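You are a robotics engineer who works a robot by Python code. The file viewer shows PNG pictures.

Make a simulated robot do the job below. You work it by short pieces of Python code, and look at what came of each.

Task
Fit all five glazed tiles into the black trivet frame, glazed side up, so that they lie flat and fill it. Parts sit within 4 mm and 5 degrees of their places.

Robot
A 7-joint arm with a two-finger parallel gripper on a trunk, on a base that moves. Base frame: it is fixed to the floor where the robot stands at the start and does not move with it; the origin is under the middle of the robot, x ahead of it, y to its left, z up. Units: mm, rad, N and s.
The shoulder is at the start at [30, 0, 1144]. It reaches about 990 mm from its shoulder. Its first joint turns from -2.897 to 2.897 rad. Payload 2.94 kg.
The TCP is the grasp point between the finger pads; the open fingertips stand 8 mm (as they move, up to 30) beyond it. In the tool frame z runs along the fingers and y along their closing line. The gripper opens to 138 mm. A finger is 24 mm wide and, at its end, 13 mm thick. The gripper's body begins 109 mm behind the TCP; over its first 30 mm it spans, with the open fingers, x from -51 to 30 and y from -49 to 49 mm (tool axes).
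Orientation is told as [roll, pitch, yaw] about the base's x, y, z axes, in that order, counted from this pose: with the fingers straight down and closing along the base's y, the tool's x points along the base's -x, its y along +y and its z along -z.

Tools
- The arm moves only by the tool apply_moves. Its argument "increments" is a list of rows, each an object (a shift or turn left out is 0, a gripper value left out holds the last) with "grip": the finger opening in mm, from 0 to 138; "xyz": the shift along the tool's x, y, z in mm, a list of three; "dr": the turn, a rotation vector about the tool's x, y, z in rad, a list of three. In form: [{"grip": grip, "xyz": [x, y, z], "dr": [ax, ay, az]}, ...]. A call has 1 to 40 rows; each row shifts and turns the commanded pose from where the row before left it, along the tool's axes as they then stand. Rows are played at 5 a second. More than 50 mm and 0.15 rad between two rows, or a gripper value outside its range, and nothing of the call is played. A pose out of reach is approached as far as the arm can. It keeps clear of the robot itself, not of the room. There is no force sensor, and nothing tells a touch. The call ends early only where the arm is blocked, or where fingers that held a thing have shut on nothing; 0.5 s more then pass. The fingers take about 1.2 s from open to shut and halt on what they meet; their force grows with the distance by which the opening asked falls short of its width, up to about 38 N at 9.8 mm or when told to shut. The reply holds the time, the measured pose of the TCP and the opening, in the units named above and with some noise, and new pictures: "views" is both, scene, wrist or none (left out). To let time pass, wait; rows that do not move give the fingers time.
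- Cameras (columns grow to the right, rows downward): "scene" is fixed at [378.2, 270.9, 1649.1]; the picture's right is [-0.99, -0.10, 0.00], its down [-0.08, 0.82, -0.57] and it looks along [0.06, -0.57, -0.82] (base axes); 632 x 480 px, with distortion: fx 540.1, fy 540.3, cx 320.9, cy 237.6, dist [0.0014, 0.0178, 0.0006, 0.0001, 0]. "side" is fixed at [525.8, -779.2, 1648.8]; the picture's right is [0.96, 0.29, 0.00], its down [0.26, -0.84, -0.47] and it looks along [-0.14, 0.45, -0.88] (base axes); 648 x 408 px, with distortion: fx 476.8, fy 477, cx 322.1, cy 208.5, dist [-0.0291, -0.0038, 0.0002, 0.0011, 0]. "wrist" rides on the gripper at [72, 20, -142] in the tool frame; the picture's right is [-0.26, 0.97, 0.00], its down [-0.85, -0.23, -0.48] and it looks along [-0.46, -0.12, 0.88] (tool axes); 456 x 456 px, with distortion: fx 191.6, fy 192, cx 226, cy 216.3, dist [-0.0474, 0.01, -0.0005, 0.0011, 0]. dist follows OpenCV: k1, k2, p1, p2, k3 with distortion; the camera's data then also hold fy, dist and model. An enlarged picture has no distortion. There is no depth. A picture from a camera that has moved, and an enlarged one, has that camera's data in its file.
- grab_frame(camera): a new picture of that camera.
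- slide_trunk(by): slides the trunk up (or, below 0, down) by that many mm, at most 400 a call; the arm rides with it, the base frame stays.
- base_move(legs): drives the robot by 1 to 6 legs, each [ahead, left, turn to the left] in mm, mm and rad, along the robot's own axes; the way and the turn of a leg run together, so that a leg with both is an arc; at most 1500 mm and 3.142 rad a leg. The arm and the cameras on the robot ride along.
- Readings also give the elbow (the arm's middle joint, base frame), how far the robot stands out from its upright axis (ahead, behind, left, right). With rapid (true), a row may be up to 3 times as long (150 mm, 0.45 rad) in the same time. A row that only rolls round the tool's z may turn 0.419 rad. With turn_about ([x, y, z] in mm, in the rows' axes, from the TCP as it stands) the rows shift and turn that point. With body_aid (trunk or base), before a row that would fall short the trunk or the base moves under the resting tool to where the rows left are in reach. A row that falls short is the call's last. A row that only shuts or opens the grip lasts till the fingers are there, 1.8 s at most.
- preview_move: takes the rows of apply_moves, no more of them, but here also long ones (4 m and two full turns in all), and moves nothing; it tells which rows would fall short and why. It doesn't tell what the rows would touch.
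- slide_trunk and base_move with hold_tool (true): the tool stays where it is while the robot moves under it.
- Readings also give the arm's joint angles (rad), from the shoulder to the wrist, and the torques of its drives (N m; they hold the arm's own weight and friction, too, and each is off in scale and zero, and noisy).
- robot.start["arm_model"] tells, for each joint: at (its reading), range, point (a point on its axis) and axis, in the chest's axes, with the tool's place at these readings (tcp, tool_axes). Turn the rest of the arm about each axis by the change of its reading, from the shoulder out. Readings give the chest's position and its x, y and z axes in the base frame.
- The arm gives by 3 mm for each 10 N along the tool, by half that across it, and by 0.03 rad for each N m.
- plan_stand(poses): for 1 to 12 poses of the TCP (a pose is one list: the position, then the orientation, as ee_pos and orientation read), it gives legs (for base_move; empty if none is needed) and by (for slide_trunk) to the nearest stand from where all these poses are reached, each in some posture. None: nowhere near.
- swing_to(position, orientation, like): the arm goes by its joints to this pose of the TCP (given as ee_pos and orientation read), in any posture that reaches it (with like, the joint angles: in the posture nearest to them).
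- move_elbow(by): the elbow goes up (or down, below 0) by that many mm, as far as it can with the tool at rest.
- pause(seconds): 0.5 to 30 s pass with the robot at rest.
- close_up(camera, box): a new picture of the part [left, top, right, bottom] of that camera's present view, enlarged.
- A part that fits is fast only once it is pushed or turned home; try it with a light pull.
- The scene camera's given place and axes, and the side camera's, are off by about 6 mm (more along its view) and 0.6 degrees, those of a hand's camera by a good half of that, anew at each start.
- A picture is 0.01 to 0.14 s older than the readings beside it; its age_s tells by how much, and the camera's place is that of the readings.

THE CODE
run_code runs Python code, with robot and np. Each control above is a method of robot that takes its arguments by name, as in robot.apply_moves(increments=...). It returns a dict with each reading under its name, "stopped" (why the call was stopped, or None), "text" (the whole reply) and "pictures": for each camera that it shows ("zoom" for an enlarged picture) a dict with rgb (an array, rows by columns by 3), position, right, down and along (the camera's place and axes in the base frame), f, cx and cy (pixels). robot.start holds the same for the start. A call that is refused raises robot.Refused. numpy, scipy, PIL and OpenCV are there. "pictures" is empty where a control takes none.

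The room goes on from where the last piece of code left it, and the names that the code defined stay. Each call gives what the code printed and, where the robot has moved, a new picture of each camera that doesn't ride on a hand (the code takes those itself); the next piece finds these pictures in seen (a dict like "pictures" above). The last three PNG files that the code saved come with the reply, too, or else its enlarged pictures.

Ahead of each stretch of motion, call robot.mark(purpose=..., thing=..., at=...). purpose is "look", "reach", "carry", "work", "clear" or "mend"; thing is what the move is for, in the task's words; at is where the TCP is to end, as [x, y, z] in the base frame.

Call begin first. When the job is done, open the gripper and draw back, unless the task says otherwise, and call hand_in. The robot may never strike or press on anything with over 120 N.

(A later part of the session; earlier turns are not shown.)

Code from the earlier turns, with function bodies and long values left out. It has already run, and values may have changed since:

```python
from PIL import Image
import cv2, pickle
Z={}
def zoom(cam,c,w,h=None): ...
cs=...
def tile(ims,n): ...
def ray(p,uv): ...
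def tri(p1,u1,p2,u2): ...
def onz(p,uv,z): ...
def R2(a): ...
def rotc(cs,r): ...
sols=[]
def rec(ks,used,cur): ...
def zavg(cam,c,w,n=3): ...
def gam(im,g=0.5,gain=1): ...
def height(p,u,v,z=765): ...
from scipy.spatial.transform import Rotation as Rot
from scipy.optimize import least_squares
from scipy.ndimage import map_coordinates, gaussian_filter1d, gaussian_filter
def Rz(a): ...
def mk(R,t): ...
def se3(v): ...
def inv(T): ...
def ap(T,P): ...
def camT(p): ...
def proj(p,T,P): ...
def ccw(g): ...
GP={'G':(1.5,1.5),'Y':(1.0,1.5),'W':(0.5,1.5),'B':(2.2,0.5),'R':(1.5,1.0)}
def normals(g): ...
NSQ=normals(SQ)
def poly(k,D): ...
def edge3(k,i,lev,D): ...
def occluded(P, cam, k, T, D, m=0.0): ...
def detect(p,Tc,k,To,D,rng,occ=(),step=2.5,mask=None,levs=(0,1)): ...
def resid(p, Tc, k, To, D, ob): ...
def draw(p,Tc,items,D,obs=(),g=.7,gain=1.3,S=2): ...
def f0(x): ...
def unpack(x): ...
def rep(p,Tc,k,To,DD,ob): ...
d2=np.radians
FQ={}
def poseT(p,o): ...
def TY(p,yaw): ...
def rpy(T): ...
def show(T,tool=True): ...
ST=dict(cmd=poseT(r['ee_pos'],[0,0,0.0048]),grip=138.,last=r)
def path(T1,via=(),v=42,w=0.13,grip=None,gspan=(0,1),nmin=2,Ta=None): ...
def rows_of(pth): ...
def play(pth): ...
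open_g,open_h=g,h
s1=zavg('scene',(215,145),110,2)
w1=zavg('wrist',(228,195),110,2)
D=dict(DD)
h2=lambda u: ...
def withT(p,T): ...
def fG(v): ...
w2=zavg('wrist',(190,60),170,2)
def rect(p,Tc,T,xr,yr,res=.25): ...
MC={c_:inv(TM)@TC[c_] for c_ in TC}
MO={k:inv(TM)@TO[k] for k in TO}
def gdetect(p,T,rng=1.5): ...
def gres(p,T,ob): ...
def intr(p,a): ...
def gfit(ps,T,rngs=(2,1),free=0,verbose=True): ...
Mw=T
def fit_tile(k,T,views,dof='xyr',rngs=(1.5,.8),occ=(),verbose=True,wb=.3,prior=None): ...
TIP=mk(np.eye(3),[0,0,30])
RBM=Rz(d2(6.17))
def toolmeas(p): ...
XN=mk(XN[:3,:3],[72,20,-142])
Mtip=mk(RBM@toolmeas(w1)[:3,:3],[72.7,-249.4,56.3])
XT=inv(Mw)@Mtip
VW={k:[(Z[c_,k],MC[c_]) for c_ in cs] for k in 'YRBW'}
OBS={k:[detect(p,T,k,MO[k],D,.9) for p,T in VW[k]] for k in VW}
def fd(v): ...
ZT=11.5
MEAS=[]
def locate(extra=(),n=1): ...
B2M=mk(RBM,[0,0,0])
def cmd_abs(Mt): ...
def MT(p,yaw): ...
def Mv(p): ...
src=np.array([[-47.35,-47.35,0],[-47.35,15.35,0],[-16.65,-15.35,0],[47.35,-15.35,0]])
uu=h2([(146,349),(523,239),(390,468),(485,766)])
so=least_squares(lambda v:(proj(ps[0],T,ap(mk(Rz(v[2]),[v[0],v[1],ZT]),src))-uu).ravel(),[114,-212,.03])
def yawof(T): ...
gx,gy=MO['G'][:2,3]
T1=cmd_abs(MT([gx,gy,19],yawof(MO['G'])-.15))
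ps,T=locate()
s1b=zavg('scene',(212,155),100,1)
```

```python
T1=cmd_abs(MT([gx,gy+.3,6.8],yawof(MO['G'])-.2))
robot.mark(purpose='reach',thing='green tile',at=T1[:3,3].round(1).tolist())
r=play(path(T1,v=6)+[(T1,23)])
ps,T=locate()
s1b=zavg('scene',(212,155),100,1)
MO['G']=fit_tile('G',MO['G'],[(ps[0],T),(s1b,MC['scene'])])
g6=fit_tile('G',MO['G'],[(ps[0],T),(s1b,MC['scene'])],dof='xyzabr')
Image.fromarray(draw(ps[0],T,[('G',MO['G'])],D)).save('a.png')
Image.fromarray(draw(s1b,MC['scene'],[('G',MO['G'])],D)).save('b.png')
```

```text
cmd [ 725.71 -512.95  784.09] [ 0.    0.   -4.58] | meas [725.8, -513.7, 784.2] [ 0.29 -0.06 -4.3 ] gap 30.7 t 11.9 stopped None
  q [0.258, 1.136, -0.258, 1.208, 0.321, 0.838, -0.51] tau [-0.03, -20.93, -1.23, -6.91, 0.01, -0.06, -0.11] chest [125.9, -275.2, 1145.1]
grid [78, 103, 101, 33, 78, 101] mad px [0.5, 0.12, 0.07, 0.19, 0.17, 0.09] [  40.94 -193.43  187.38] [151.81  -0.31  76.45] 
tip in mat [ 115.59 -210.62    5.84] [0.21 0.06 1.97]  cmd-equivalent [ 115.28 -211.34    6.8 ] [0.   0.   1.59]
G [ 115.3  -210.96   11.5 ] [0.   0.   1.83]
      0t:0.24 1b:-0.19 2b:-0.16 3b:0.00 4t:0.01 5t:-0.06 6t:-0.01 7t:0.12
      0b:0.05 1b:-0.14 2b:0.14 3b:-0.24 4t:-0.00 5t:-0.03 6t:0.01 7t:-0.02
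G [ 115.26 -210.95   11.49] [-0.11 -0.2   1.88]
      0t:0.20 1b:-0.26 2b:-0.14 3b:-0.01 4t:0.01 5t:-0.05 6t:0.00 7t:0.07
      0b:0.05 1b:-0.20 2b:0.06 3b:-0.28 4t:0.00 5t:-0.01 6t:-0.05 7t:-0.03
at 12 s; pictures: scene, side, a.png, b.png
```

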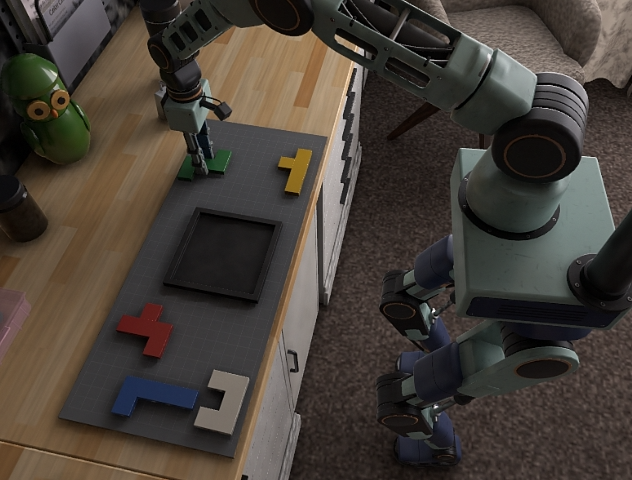

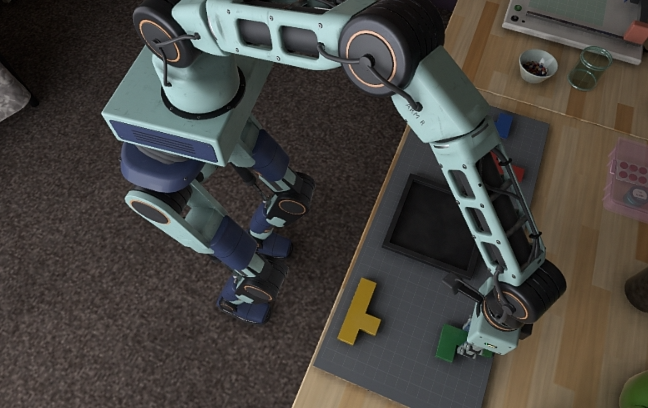

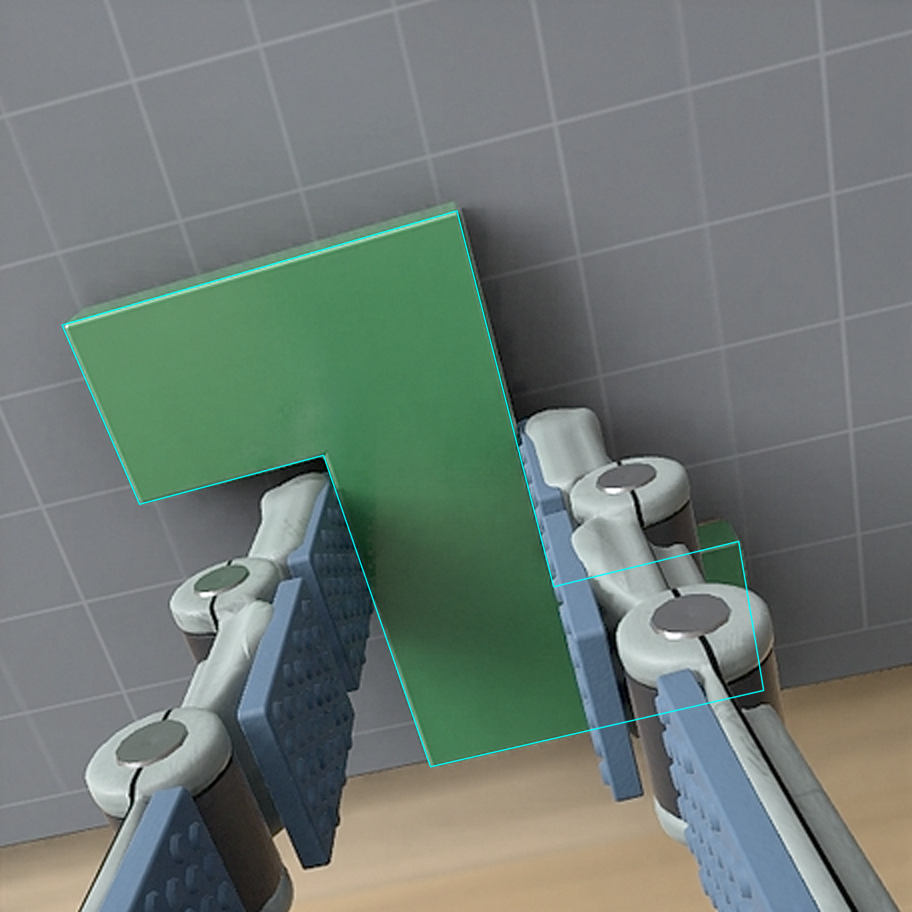

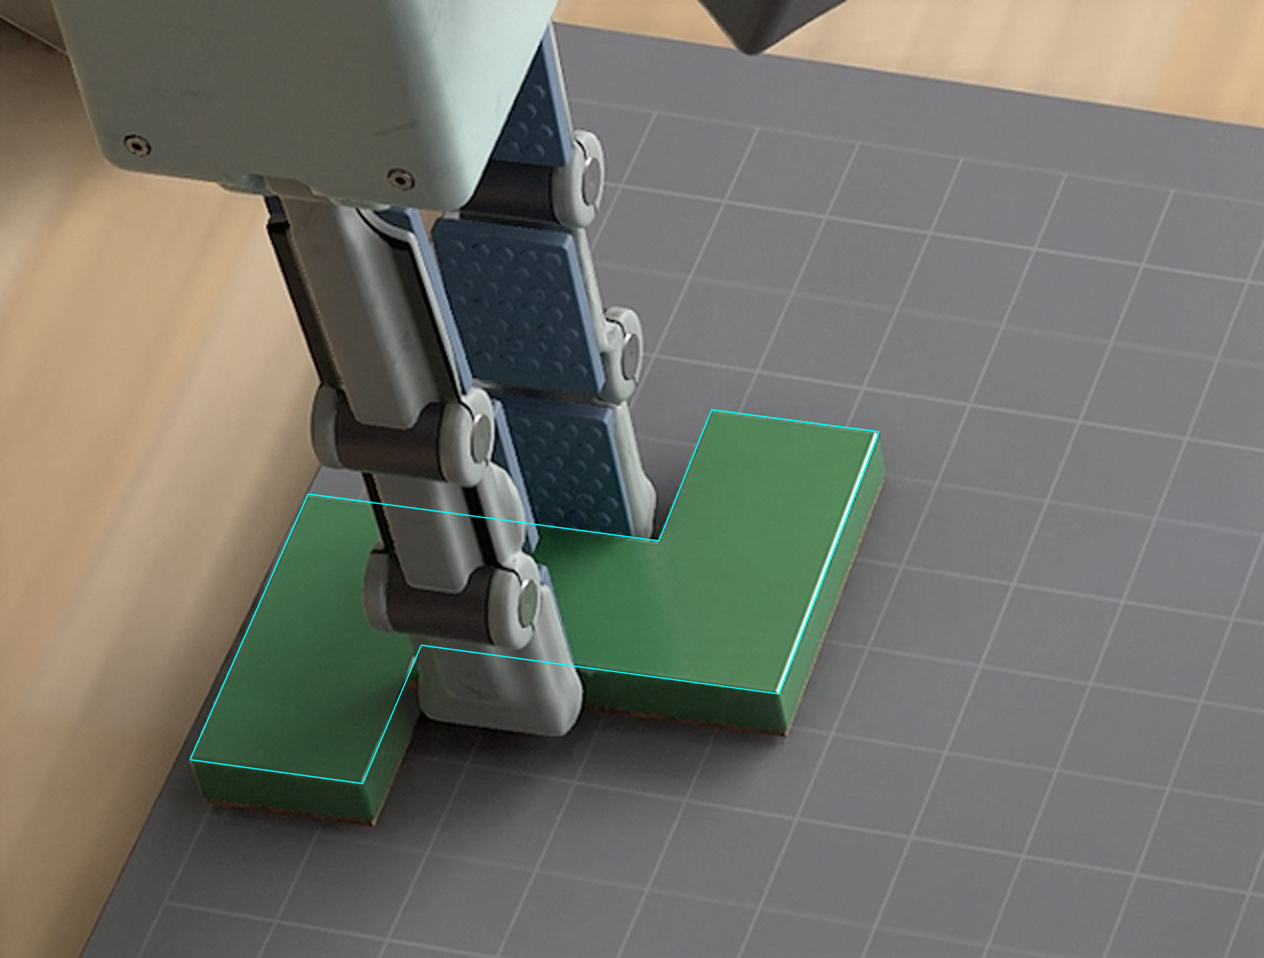

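```python
SOL=sols[2]
def goal(k,off=(0,0),dz=0):
    r_,dx,dy=SOL[k][:3];p=(R2(r_*np.pi/2)@np.array(GP[k])+[dx,dy]-2.5)*32+off
    T=MO['F']@mk(Rz(r_*np.pi/2),[*p,0]);T[2,3]=ZT+4+dz;return T
for k in 'GYWBR': print(k,show(goal(k),False))
HG=inv(ST['tip'])@MO['G']
T1=cmd_abs(goal('G',dz=14)@inv(HG));print(show(T1))
p0=ST['tip'][:3,3];p1=goal('G')[:3,3]
robot.mark(purpose='carry',thing='green tile',at=(T1[:3,3]-[0,0,14]).round(1).tolist())
def carry(T1,lift=22,top=40,grip=None,v=36,w=.14):
    Ta=ST['cmd'];Tb=Ta.copy();Tb[2,3]+=lift*.25;Tc_=Ta.copy();Tc_[2,3]+=lift*.7
    zt=max(Ta[2,3],T1[2,3])+top
    rest=path(T1,via=[[*Ta[:2,3],zt],[*T1[:2,3],zt]],Ta=Tc_,grip=grip,gspan=(.05,1),v=v,w=w)
    return [(Tb,None),(Tc_,None)]+rest
r=play(carry(T1,top=30))
ps,T=locate()
sF=zavg('scene',(228,260),110,1);dF=zavg('side',(428,212),130,1)
Gp=ST['tip']@HG;print('pred',show(Gp,False))
Gm=fit_tile('G',Gp,[(ps[0],T),(sF,MC['scene']),(dF,MC['side'])],dof='xyzabr')
Image.fromarray(draw(ps[0],T,[('G',Gp),('Fi',MO['F']),('Fo',MO['F'])],D)).save('a.png')
Image.fromarray(draw(sF,MC['scene'],[('G',Gp),('Fi',MO['F']),('Fo',MO['F'])],D)).save('b.png')
```

```text
G [-31.7  32.3  15.5] [ 0.  0. 90.]
Y [-47.7 -31.7  15.5] [0. 0. 0.]
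W [32.3 64.3 15.5] [  0.   0. -90.]
B [ 22.7 -63.7  15.5] [0. 0. 0.]
R [48.3  0.3 15.5] [ 0.  0. 90.]
[ 605.59 -254.57  801.12] [ 0.21  0.06 83.97]
cmd [ 605.59 -254.57  801.12] [ 0.21  0.06 83.97] | meas [604.7, -254.4, 800.9] [ 0.29  0.11 84.  ] gap 30.7 t 15.6 stopped None
  q [0.009, 0.773, 0.061, 1.946, -0.103, 0.429, -1.332] tau [-0.2, -15.69, 1.15, -4.74, 0.04, 0.02, -0.06] chest [127.7, -275.1, 1143.9]
grid [40, 94, 29, 4, 134, 28] mad px [0.06, 0.26, 0.59, 0.06, 0.07, 0.02] [-50.92 -39.74 204.71] [151.91  -0.41 164.74] 
tip in mat [-31.92  34.15  23.04] [ 0.34  0.13 90.27]  cmd-equivalent [-32.03  32.6   23.84] [ 0.21  0.06 90.14]
pred [-31.58  33.86  28.7 ] [ 0.13  0.07 90.13]
G [-32.04  33.71  29.1 ] [ 0.05  0.04 90.09]
      0t:-0.04 1b:-0.13 2b:-0.12 3b:-0.01 4t:0.04 5t:-0.04 6t:-0.02 7t:-0.04
      0b:-0.09 1t:0.03 2b:0.08 3t:-0.01 6t:0.03 7b:0.09
      0t:0.04 1b:-0.17 2b:-0.03 3b:-0.15 4t:0.07 5t:-0.01 6t:-0.04 7t:0.05
at 16 s; pictures: scene, side, a.png, b.png
```

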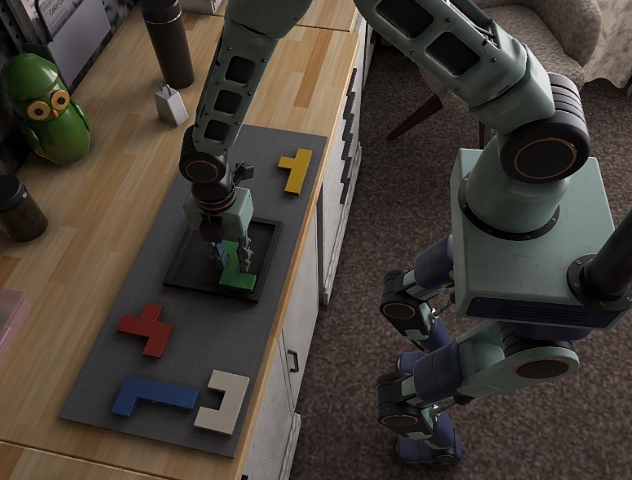

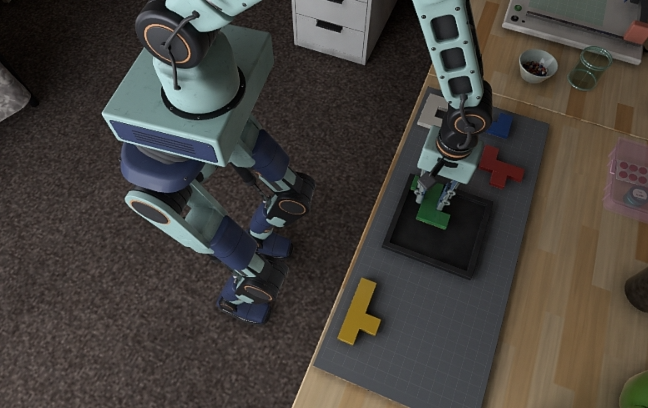

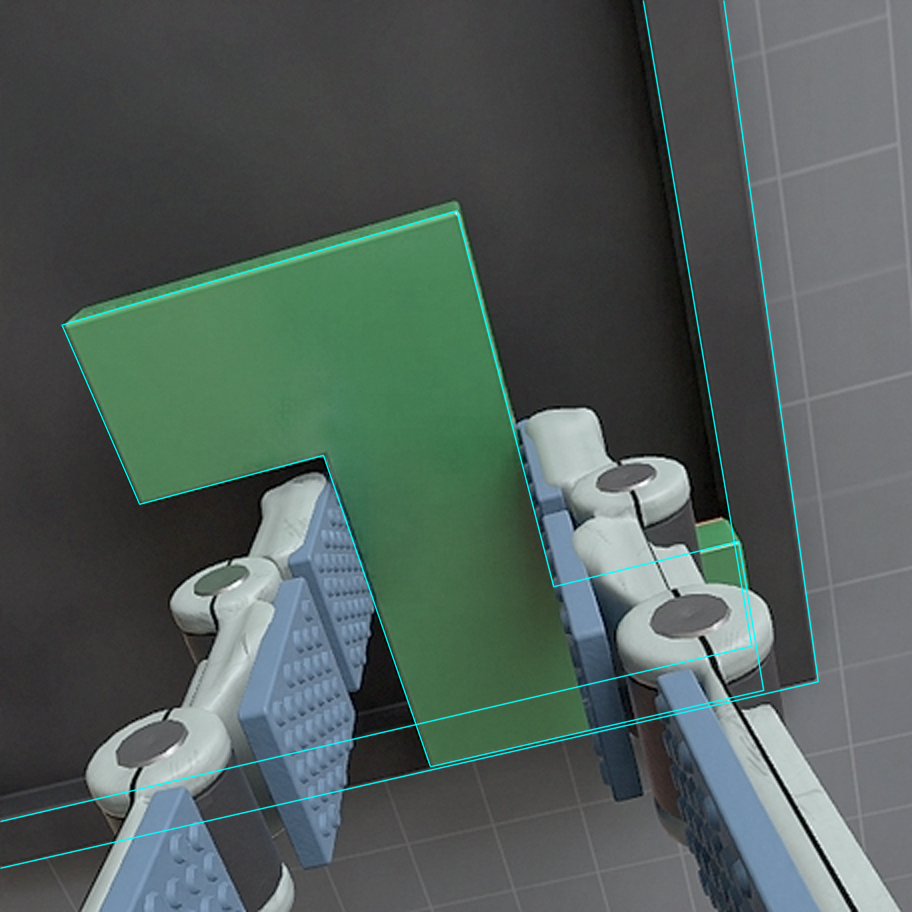

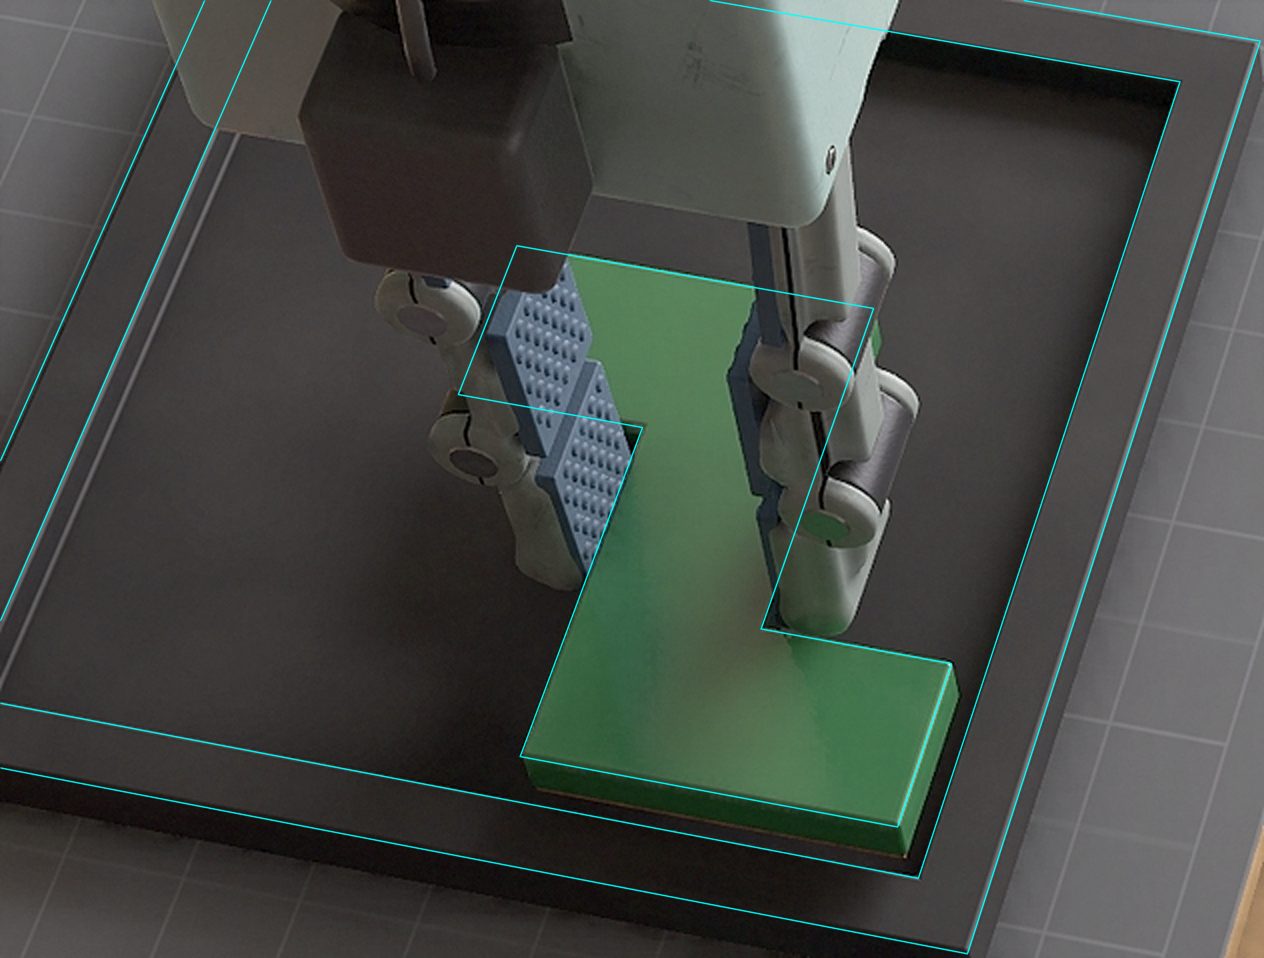

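```python
def wallprof(p,Tc_,side,along,z=13,lo=72,hi=99):
    n=NSQ[side];u=np.array([-n[1],n[0]]);a=np.arange(along[0],along[1],.5);dd=np.arange(lo,hi,.05)
    P=dd[:,None,None]*n+a[None,:,None]*u;uv=proj(p,Tc_,np.concatenate([P,np.full(P.shape[:2]+(1,),z)],-1))
    return dd,np.nanmean(map_coordinates(p['rgb'].mean(-1),[uv[...,1],uv[...,0]],order=1,cval=np.nan),1)
def plotprof(items):
    im=np.full((130*len(items),1100,3),255,np.uint8)
    for j,(nm,(dd,pr)) in enumerate(items):
        for t in range(int(dd[0]),int(dd[-1])+1):
            X=int((t-dd[0])*40)+10;cv2.line(im,(X,130*j),(X,130*j+115),(215,215,215),1);cv2.putText(im,str(t),(X-8,130*j+127),0,.35,(0,0,0))
        ok=np.isfinite(pr)
        if ok.any():
            y=(pr-np.nanmin(pr))/(np.nanmax(pr)-np.nanmin(pr))
            cv2.polylines(im,[np.c_[(dd-dd[0])*40+10,130*j+112-y*105][ok].astype(np.int32)],False,(200,0,0),1,cv2.LINE_AA)
        cv2.putText(im,nm,(480,130*j+15),0,.5,(0,0,200))
    return im
wa=zavg('wrist',(262,140),76,3);wb=zavg('wrist',(150,255),76,3);wc=zavg('wrist',(100,200),76,3);wd=zavg('wrist',(170,70),76,3)
items=[('wrist -x',wallprof(wa,T,3,(-20,20))),('wrist +x',wallprof(wc,T,1,(0,40))),('wrist +y',wallprof(wb,T,2,(-60,-20))),('wrist -y',wallprof(wd,T,0,(-40,-10))),
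('scene -x',wallprof(FQ['scene',3],MC['scene'],3,(-70,0))),('scene +x',wallprof(FQ['scene',2],MC['scene'],1,(0,70))),('scene +y',wallprof(FQ['scene',3],MC['scene'],2,(0,70))),('scene -y',wallprof(FQ['scene',0],MC['scene'],0,(-70,0))),
('side -x',wallprof(FQ['side',0],MC['side'],3,(0,70))),('side +x',wallprof(FQ['side',1],MC['side'],1,(-70,0))),('side +y',wallprof(FQ['side',3],MC['side'],2,(0,70))),('side -y',wallprof(FQ['side',0],MC['side'],0,(-70,0)))]
Image.fromarray(plotprof(items)).save('a.png')
```

```text
at 16 s; pictures: a.png
```

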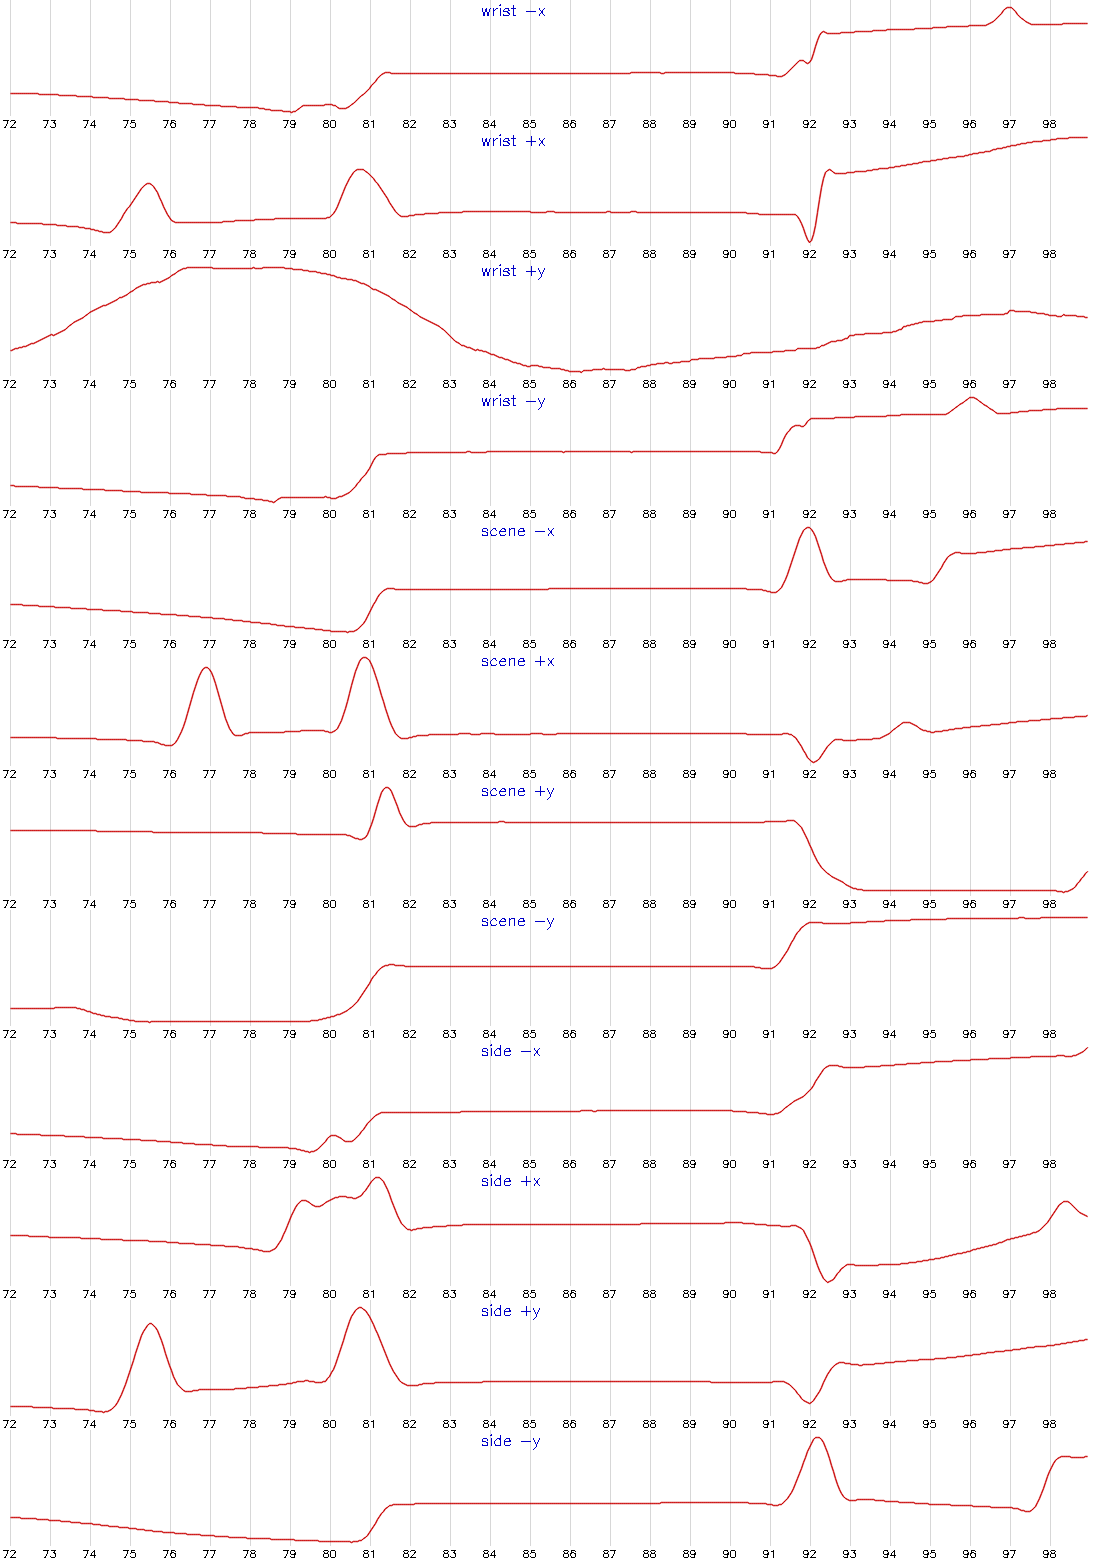

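```python
MO['F']=mk(np.eye(3),[.2,.2,13]);D.update(fi=80.6,fo=92.6)
ST['held']=Gm;HG=inv(ST['tip'])@Gm
PLACED={}
def step_cmd(Tgoal,rot=True,gain=1.):
    Tm_=ST['held'];dp=(Tgoal[:3,3]-Tm_[:3,3]);dp[:2]*=gain
    rv=Rot.from_matrix(Tgoal[:3,:3]@Tm_[:3,:3].T).as_rotvec()*(np.array(rot,float) if not isinstance(rot,bool) else float(rot))
    Ta=ST['cmd'];tip=Ta@TIP
    tip=mk(Rot.from_rotvec(RBM.T@rv).as_matrix()@tip[:3,:3],tip[:3,3]+RBM.T@dp)
    print('step',dp,np.degrees(rv));return tip@inv(TIP)
def fixedviews(P,ws=100,wd=112):
    o=[]
    for c_,w_ in (('scene',ws),('side',wd)):
        o.append((zavg(c_,proj(robot.start['pictures'][c_],MC[c_],np.array(P,float)),w_,1),MC[c_]))
    return o
def held(k,pic=True,dof='xyzabr'):
    global HG
    ps,T=locate();Gp=ST['tip']@HG;print('pred',show(Gp,False))
    vs=[(ps[0],T)]+fixedviews(Gp[:3,3]);ST['vs']=vs
    Gm=fit_tile(k,Gp,vs,dof=dof);ST['held']=Gm;HG=inv(ST['tip'])@Gm
    g_=goal(k);print('off goal',Gm[:3,3]-g_[:3,3],round((yawof(Gm)-yawof(g_)+180)%360-180,2))
    if pic:
        it=[(k,Gm),('Fi',MO['F'])]+list(PLACED.items())
        Image.fromarray(draw(*vs[0],it,D)).save('a.png');Image.fromarray(draw(*vs[1],it,D)).save('b.png')
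    return Gm
T1=step_cmd(goal('G',dz=10.7),rot=False)
r=play(path(T1,v=4));Gm=held('G',pic=False)
Image.fromarray(ST['vs'][2][0]['rgb'].astype(np.uint8)).save('a.png')
```

```text
step [ 0.24 -1.51 -2.9 ] [ 0. -0. -0.]
cmd [ 605.66 -256.1   798.22] [ 0.21  0.06 83.97] | meas [606.2, -256.4, 796.5] [ 0.4  -0.06 83.88] gap 30.7 t 16.4 stopped None
  q [0.014, 0.784, 0.061, 1.944, -0.103, 0.422, -1.337] tau [0.0, -17.21, 1.34, -4.02, -0.01, -0.01, 0.01] chest [127.8, -275.1, 1143.9]
grid [35, 91, 27, 6, 130, 30] mad px [0.13, 0.22, 0.57, 0.07, 0.06, 0.03] [-50.56 -42.55 200.88] [151.92  -0.5  164.62] 
tip in mat [-31.67  31.32  19.19] [ 0.43  0.12 90.14]  cmd-equivalent [-31.79  31.08  20.94] [ 0.21  0.06 90.14]
pred [-31.78  30.89  25.25] [ 0.14  0.04 89.97]
G [-31.73  30.9   25.07] [ 0.13 -0.02 89.97]
      0t:0.03 1b:-0.17 2b:-0.07 3b:-0.02 4t:0.06 5t:-0.00 6t:-0.04 7t:0.04
      0b:-0.04 1t:0.01 2b:0.06 3t:0.01 6t:0.02 7b:0.12
      0t:0.03 1b:-0.09 2b:-0.06 3b:-0.06 4t:0.10 5t:-0.07 6t:-0.04 7t:-0.04
off goal [ 0.07 -1.3   9.57] -0.03
at 16 s; pictures: scene, side, a.png
```

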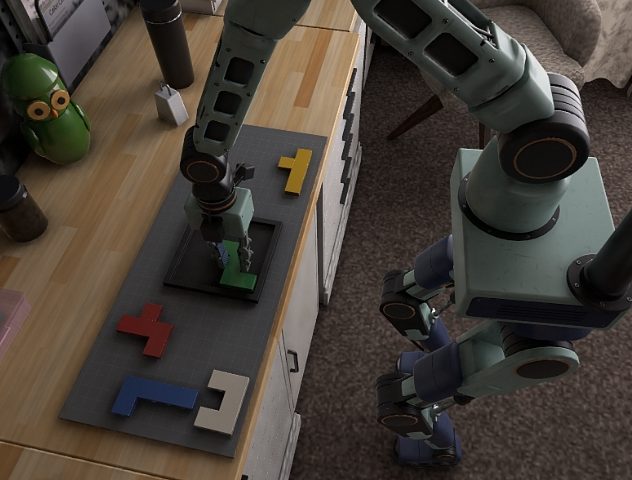

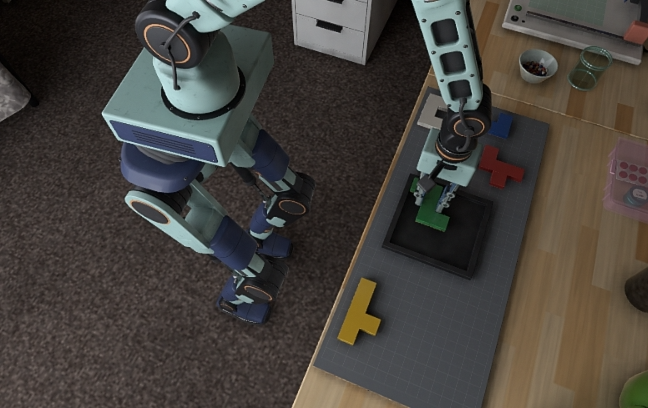

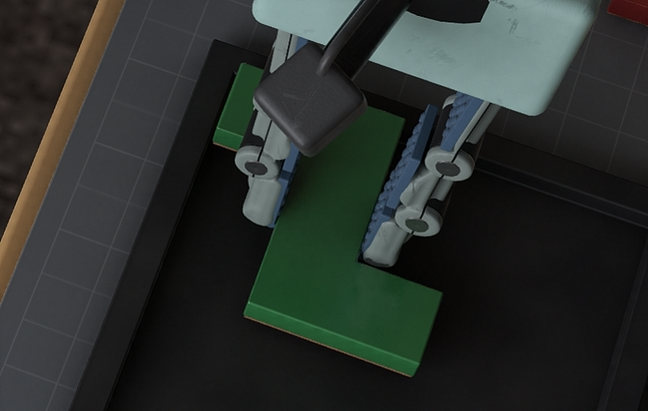

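```python
T1=step_cmd(goal('G',dz=2.5),rot=False,gain=.5)
r=play(path(T1,v=3));Gm=held('G',pic=False)
Image.fromarray(ST['vs'][2][0]['rgb'].astype(np.uint8)).save('a.png')
```

```text
step [-0.04  0.65 -7.07] [-0. -0.  0.]
cmd [ 605.7  -255.45  791.15] [ 0.21  0.06 83.97] | meas [605.3, -256.5, 791.2] [ 0.34  0.11 83.94] gap 30.7 t 17.3 stopped None
  q [0.012, 0.799, 0.059, 1.939, -0.106, 0.412, -1.333] tau [0.3, -16.86, 1.58, -4.06, -0.02, -0.14, -0.07] chest [127.8, -275.1, 1143.9]
grid [27, 82, 21, 10, 131, 31] mad px [0.1, 0.29, 0.65, 0.07, 0.05, 0.02] [-49.73 -42.2  195.41] [151.92  -0.41 164.62] 
tip in mat [-30.59  31.61  13.72] [ 0.35  0.14 90.14]  cmd-equivalent [-31.83  31.73  13.87] [ 0.21  0.06 90.14]
pred [-30.66  31.19  19.6 ] [ 0.05 -0.   89.97]
G [-30.61  31.29  19.72] [ 0.37  0.25 90.  ]
      0t:0.01 1b:-0.02 2b:-0.08 3b:0.07 4t:0.01 5t:-0.08 6t:-0.04 7t:-0.01
      0b:0.05 1t:0.03 2b:0.27 3t:0.01 6t:-0.13
      0t:-0.05 1b:-0.13 2b:-0.20 3b:-0.10 4t:0.17 5t:0.06 6t:0.08 7t:0.20
off goal [ 1.19 -0.91  4.22] -0.0
at 17 s; pictures: scene, side, a.png
```

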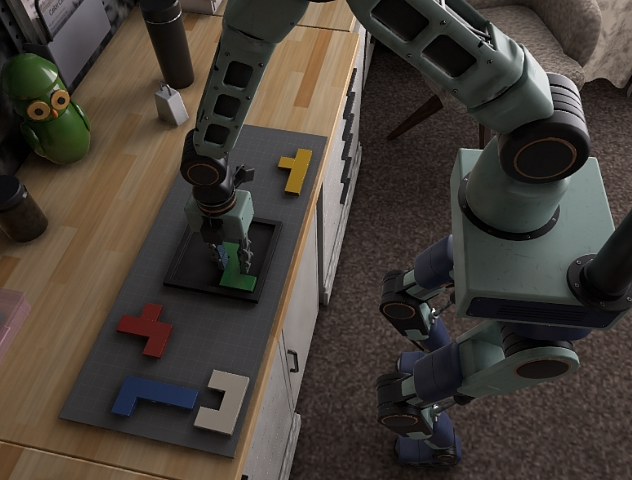

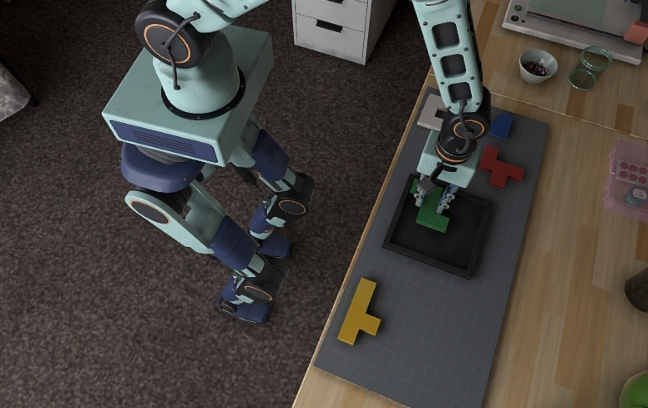

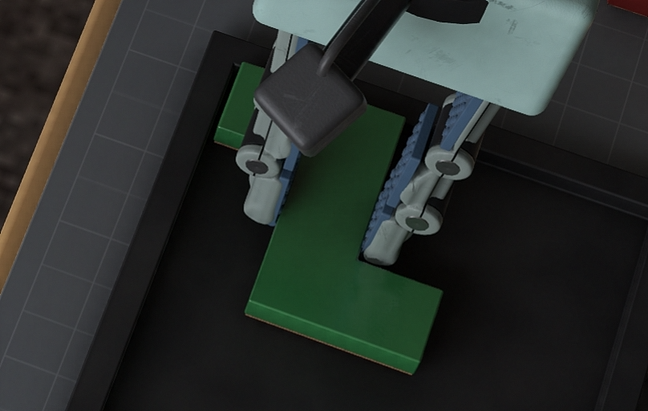

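```python
r=robot.pause(seconds=0.5);ST['last']=r;print(r['text']);Gm=held('G',pic=False)
```

```text
time: 17.8
ee_pos: [605.1, -256.6, 791.2]
orientation: [0.006, 0.002, 1.465]
finger_gap: 30.7
joint angles: [0.012, 0.799, 0.059, 1.939, -0.106, 0.412, -1.333]
joint torques: [0.2, -16.91, 1.7, -4.21, 0.06, -0.03, -0.08]
elbow: [440.1, -274.6, 1372.2]
trunk travel left (down, up): [-364.0, 89.0]
robot x, y, heading: [128.8, -278.1, 0.006]
stands out: [531.0, 283.0, 283.0, 283.0]
chest position: [127.7, -275.1, 1143.9]
chest axes: [[1.0, 0.0053, -0.0001], [-0.0053, 1.0, 0.0], [0.0001, 0.0, 1.0]]
grid [26, 81, 21, 9, 130, 31] mad px [0.09, 0.25, 0.7, 0.07, 0.05, 0.02] [-50.02 -42.29 194.84] [151.93  -0.41 164.62] 
tip in mat [-30.89  31.5   13.14] [ 0.35  0.15 90.14]  cmd-equivalent [-31.83  31.73  13.87] [ 0.21  0.06 90.14]
pred [-30.9   31.19  19.14] [ 0.37  0.26 90.  ]
G [-30.96  31.07  19.11] [ 0.02 -0.01 89.97]
      0t:0.01 1b:-0.17 2b:-0.09 3b:-0.04 4t:0.03 5t:0.01 6t:-0.02 7t:-0.01
      0b:-0.08 1t:0.01 2b:0.05 3t:0.00 6t:0.02
      0t:0.02 1b:-0.12 2b:-0.07 3b:-0.09 4t:0.08 5t:-0.05 6t:-0.04 7t:-0.01
off goal [ 0.84 -1.13  3.61] -0.03
at 18 s; pictures: scene, side, 192_zoom.png, 193_zoom.png, 194_zoom.png
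```

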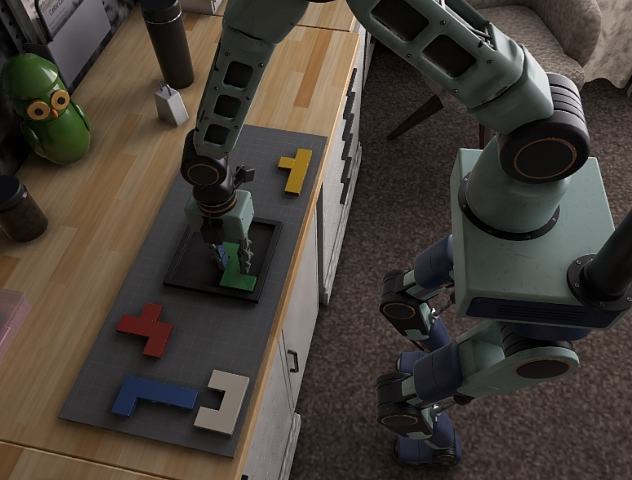

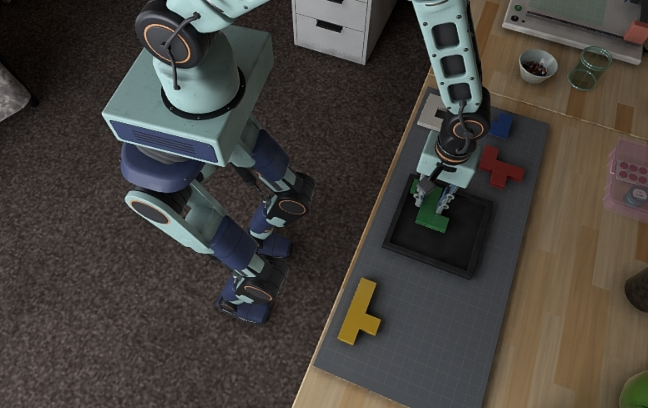

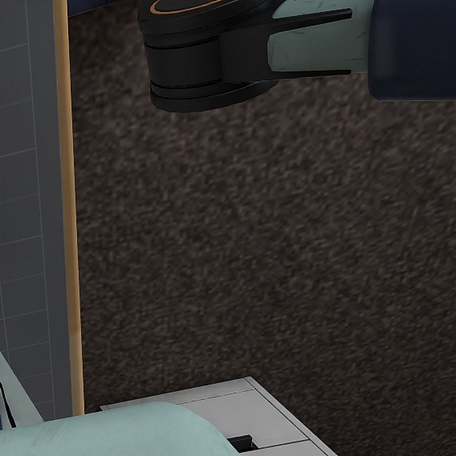

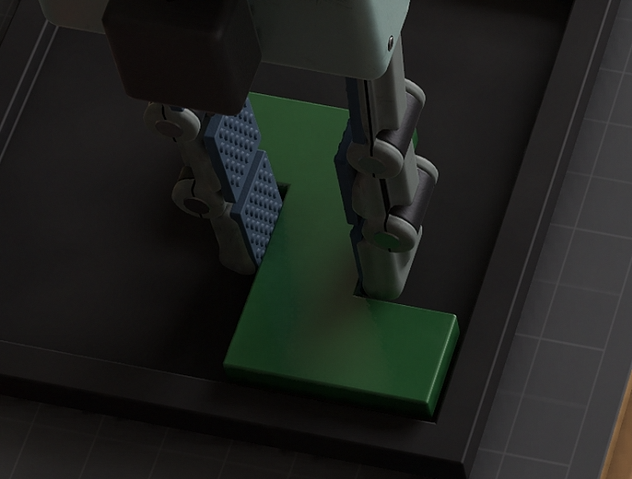

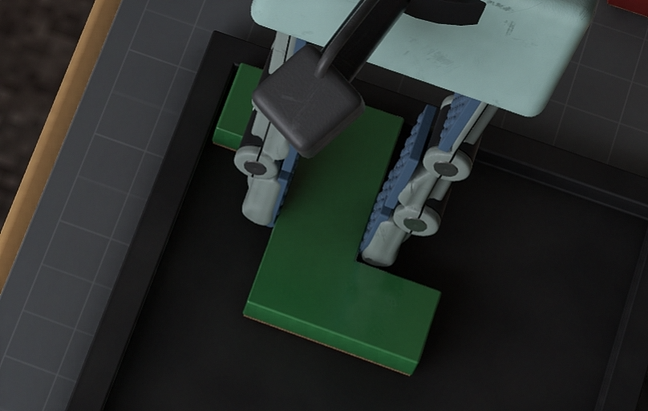

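```python
def settle(pth,n=1): return pth+[(pth[-1][0],None)]*n
def blank(): Image.fromarray(ST['vs'][2][0]['rgb'].astype(np.uint8)).save('a.png')
T1=step_cmd(goal('G',dz=0.8),rot=False,gain=.9)
r=play(settle(path(T1,v=3),2));Gm=held('G',pic=False);blank()
```

```text
step [-0.76  1.02 -2.81] [-0. -0.  0.]
cmd [ 605.05 -254.36  788.34] [ 0.21  0.06 83.97] | meas [604.4, -256.0, 788.9] [ 0.23  0.   83.94] gap 30.7 t 18.7 stopped None
  q [0.01, 0.803, 0.058, 1.943, -0.106, 0.403, -1.332] tau [-0.06, -16.48, 0.81, -3.88, -0.03, 0.04, 0.02] chest [127.7, -275.1, 1143.9]
grid [26, 74, 19, 9, 129, 31] mad px [0.1, 0.35, 0.7, 0.07, 0.06, 0.02] [-51.26 -41.5  192.42] [151.88  -0.35 164.63] 
tip in mat [-31.92  32.38  10.78] [ 0.28  0.12 90.15]  cmd-equivalent [-32.59  32.75  11.06] [ 0.21  0.06 90.14]
pred [-31.99  31.94  16.74] [-0.05 -0.03 89.98]
G [-32.    31.94  16.73] [-0.06 -0.07 89.98]
      0t:0.03 1b:-0.15 2b:-0.11 3b:-0.04 4t:0.05 5t:-0.00 6t:-0.02 7t:-0.00
      0b:-0.46 1t:0.00 2b:0.10 3t:0.01 6t:0.01
      0t:0.02 1b:-0.11 2b:-0.06 3b:-0.09 4t:0.07 5t:-0.04 6t:-0.06 7t:-0.01
off goal [-0.2  -0.26  1.23] -0.02
at 19 s; pictures: scene, side, a.png
```

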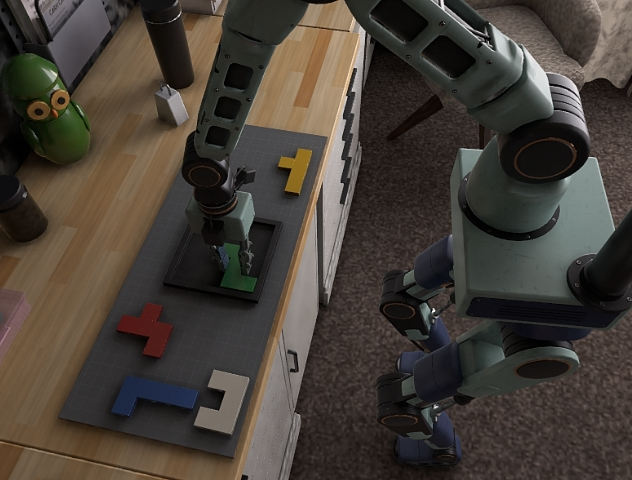

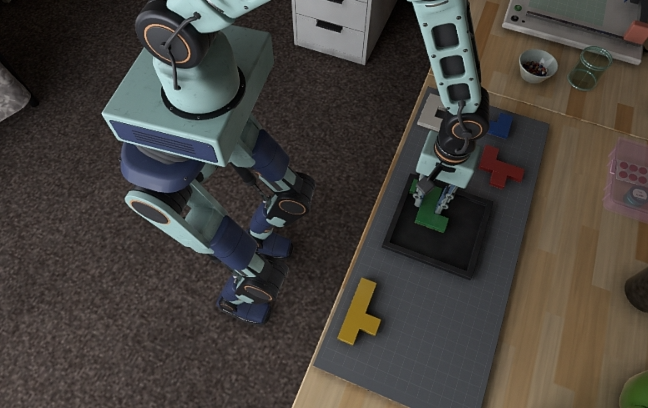

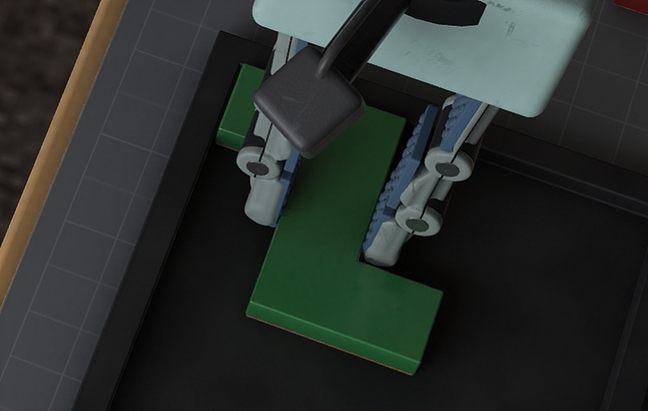

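```python
T1=step_cmd(goal('G',dz=-0.6),rot=False,gain=.6)
r=play(settle(path(T1,v=3),1));Gm=held('G',pic=False);blank()
if np.abs((Gm[:3,3]-goal('G')[:3,3])).max()<.55:
    robot.mark(purpose='clear',thing='green tile',at=(T1[:3,3]+[0,0,20]).round(1).tolist())
    r=play([(T1,40)])
    Gm=held('G',pic=False);blank()
```

```text
step [ 0.12  0.15 -1.83] [-0.  0.  0.]
cmd [ 605.18 -254.22  786.51] [ 0.21  0.06 83.97] | meas [604.6, -254.8, 788.5] [ 0.23  0.   83.94] gap 30.7 t 19.4 stopped None
  q [0.007, 0.805, 0.058, 1.941, -0.106, 0.405, -1.33] tau [0.87, -13.73, 2.18, -3.53, 0.26, -0.01, -0.12] chest [127.3, -275.2, 1144.0]
grid [26, 74, 18, 9, 130, 31] mad px [0.08, 0.36, 0.63, 0.07, 0.06, 0.02] [-51.35 -40.75 192.42] [151.89  -0.33 164.6 ] 
tip in mat [-31.92  33.06  10.76] [ 0.26  0.14 90.13]  cmd-equivalent [-32.47  32.91   9.22] [ 0.21  0.06 90.14]
pred [-32.    32.63  16.72] [-0.08 -0.05 89.95]
G [-31.99  32.65  16.71] [-0.06 -0.03 89.96]
      0t:0.05 1b:-0.14 2b:-0.13 3b:-0.01 4t:0.03 5t:-0.02 6t:-0.02 7t:-0.01
      0b:-0.35 1t:-0.00 2b:0.08 3t:0.00 6t:0.00
      0t:0.01 1b:-0.13 2b:-0.06 3b:-0.11 4t:0.09 5t:-0.01 6t:-0.02 7t:0.02
off goal [-0.19  0.45  1.21] -0.04
at 19 s; pictures: scene, side, a.png
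```

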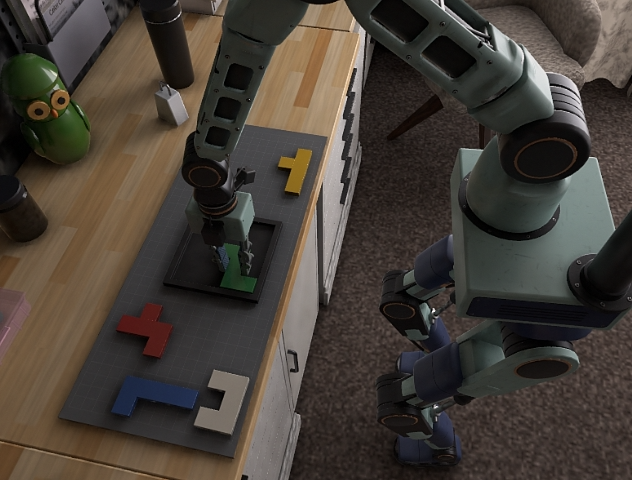

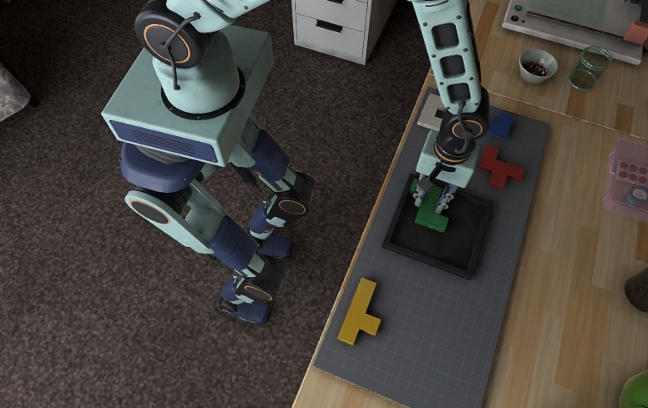

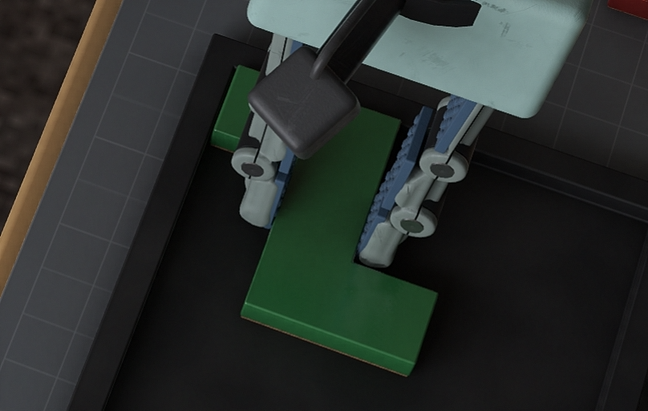

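```python
def goal(k,off=(0,0),dz=0):
    r_,dx,dy=SOL[k][:3];p=(R2(r_*np.pi/2)@np.array(GP[k])+[dx,dy]-2.5)*32+off
    T=MO['F']@mk(Rz(r_*np.pi/2),[*p,0]);T[2,3]=16.7+dz;return T
robot.mark(purpose='clear',thing='green tile',at=T1[:3,3].round(1).tolist())
r=play([(T1,40)])
PLACED['G']=Gm
yx,yy=MO['Y'][:2,3]
T1=cmd_abs(MT([yx,yy,24],90+yawof(MO['Y'])))
robot.mark(purpose='reach',thing='yellow tile',at=(T1[:3,3]-[0,0,17]).round(1).tolist())
r=play(settle(carry(T1,lift=26,top=25,grip=75),1))
def survey(k,z=ZT,T=None):
    ps,Tw_=locate();vs=[(ps[0],Tw_)]+fixedviews(MO[k][:3,3]);ST['vs']=vs
    MO[k]=fit_tile(k,MO[k],vs)
    Image.fromarray(draw(*vs[0],[(k,MO[k])],D)).save('a.png');Image.fromarray(draw(*vs[1],[(k,MO[k])],D)).save('b.png')
survey('Y')
```

```text
cmd [ 605.18 -254.22  786.51] [ 0.21  0.06 83.97] | meas [605.2, -255.1, 786.3] [ 0.23  0.   83.94] gap 40.5 t 20.2 stopped None
  q [0.009, 0.808, 0.058, 1.941, -0.106, 0.4, -1.33] tau [-0.11, -15.97, 1.13, -3.67, 0.03, -0.14, 0.01] chest [127.7, -275.1, 1143.8]
cmd [ 532.41 -531.68  801.29] [ 0.    0.   83.81] | meas [532.0, -533.6, 800.7] [ 0.17  0.   83.88] gap 74.1 t 23.3 stopped None
  q [0.698, 0.785, 0.112, 1.929, -0.188, 0.44, -1.908] tau [0.19, -15.43, 1.32, -4.04, -0.09, -0.17, -0.03] chest [126.9, -276.0, 1145.9]
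grid [108, 31, 33, 0, 287, 0] mad px [0.13, 0.65, 0.12, nan, 0.13, nan] [ -95.01 -324.53  204.35] [151.77  -0.28 164.64] 
tip in mat [ -75.37 -250.38   22.86] [ 0.18  0.04 90.16]  cmd-equivalent [ -74.89 -250.74   24.  ] [ 0.    0.   89.98]
Y [ -74.84 -250.77   11.5 ] [ 0.    0.   -0.18]
      0b:-0.09 1t:-0.05 2t:0.06 3t:0.18 4t:0.01 5t:0.18 6b:0.06 7t:0.43
      0t:0.13 1t:-0.04 2b:0.17 3t:0.30 4b:0.15 5b:0.10 6t:0.18 7t:0.58
      0b:-0.04 1t:-0.07 2t:0.03 3b:0.01 5t:0.17 6b:0.11 7b:0.23
at 23 s; pictures: scene, side, a.png, b.png
```

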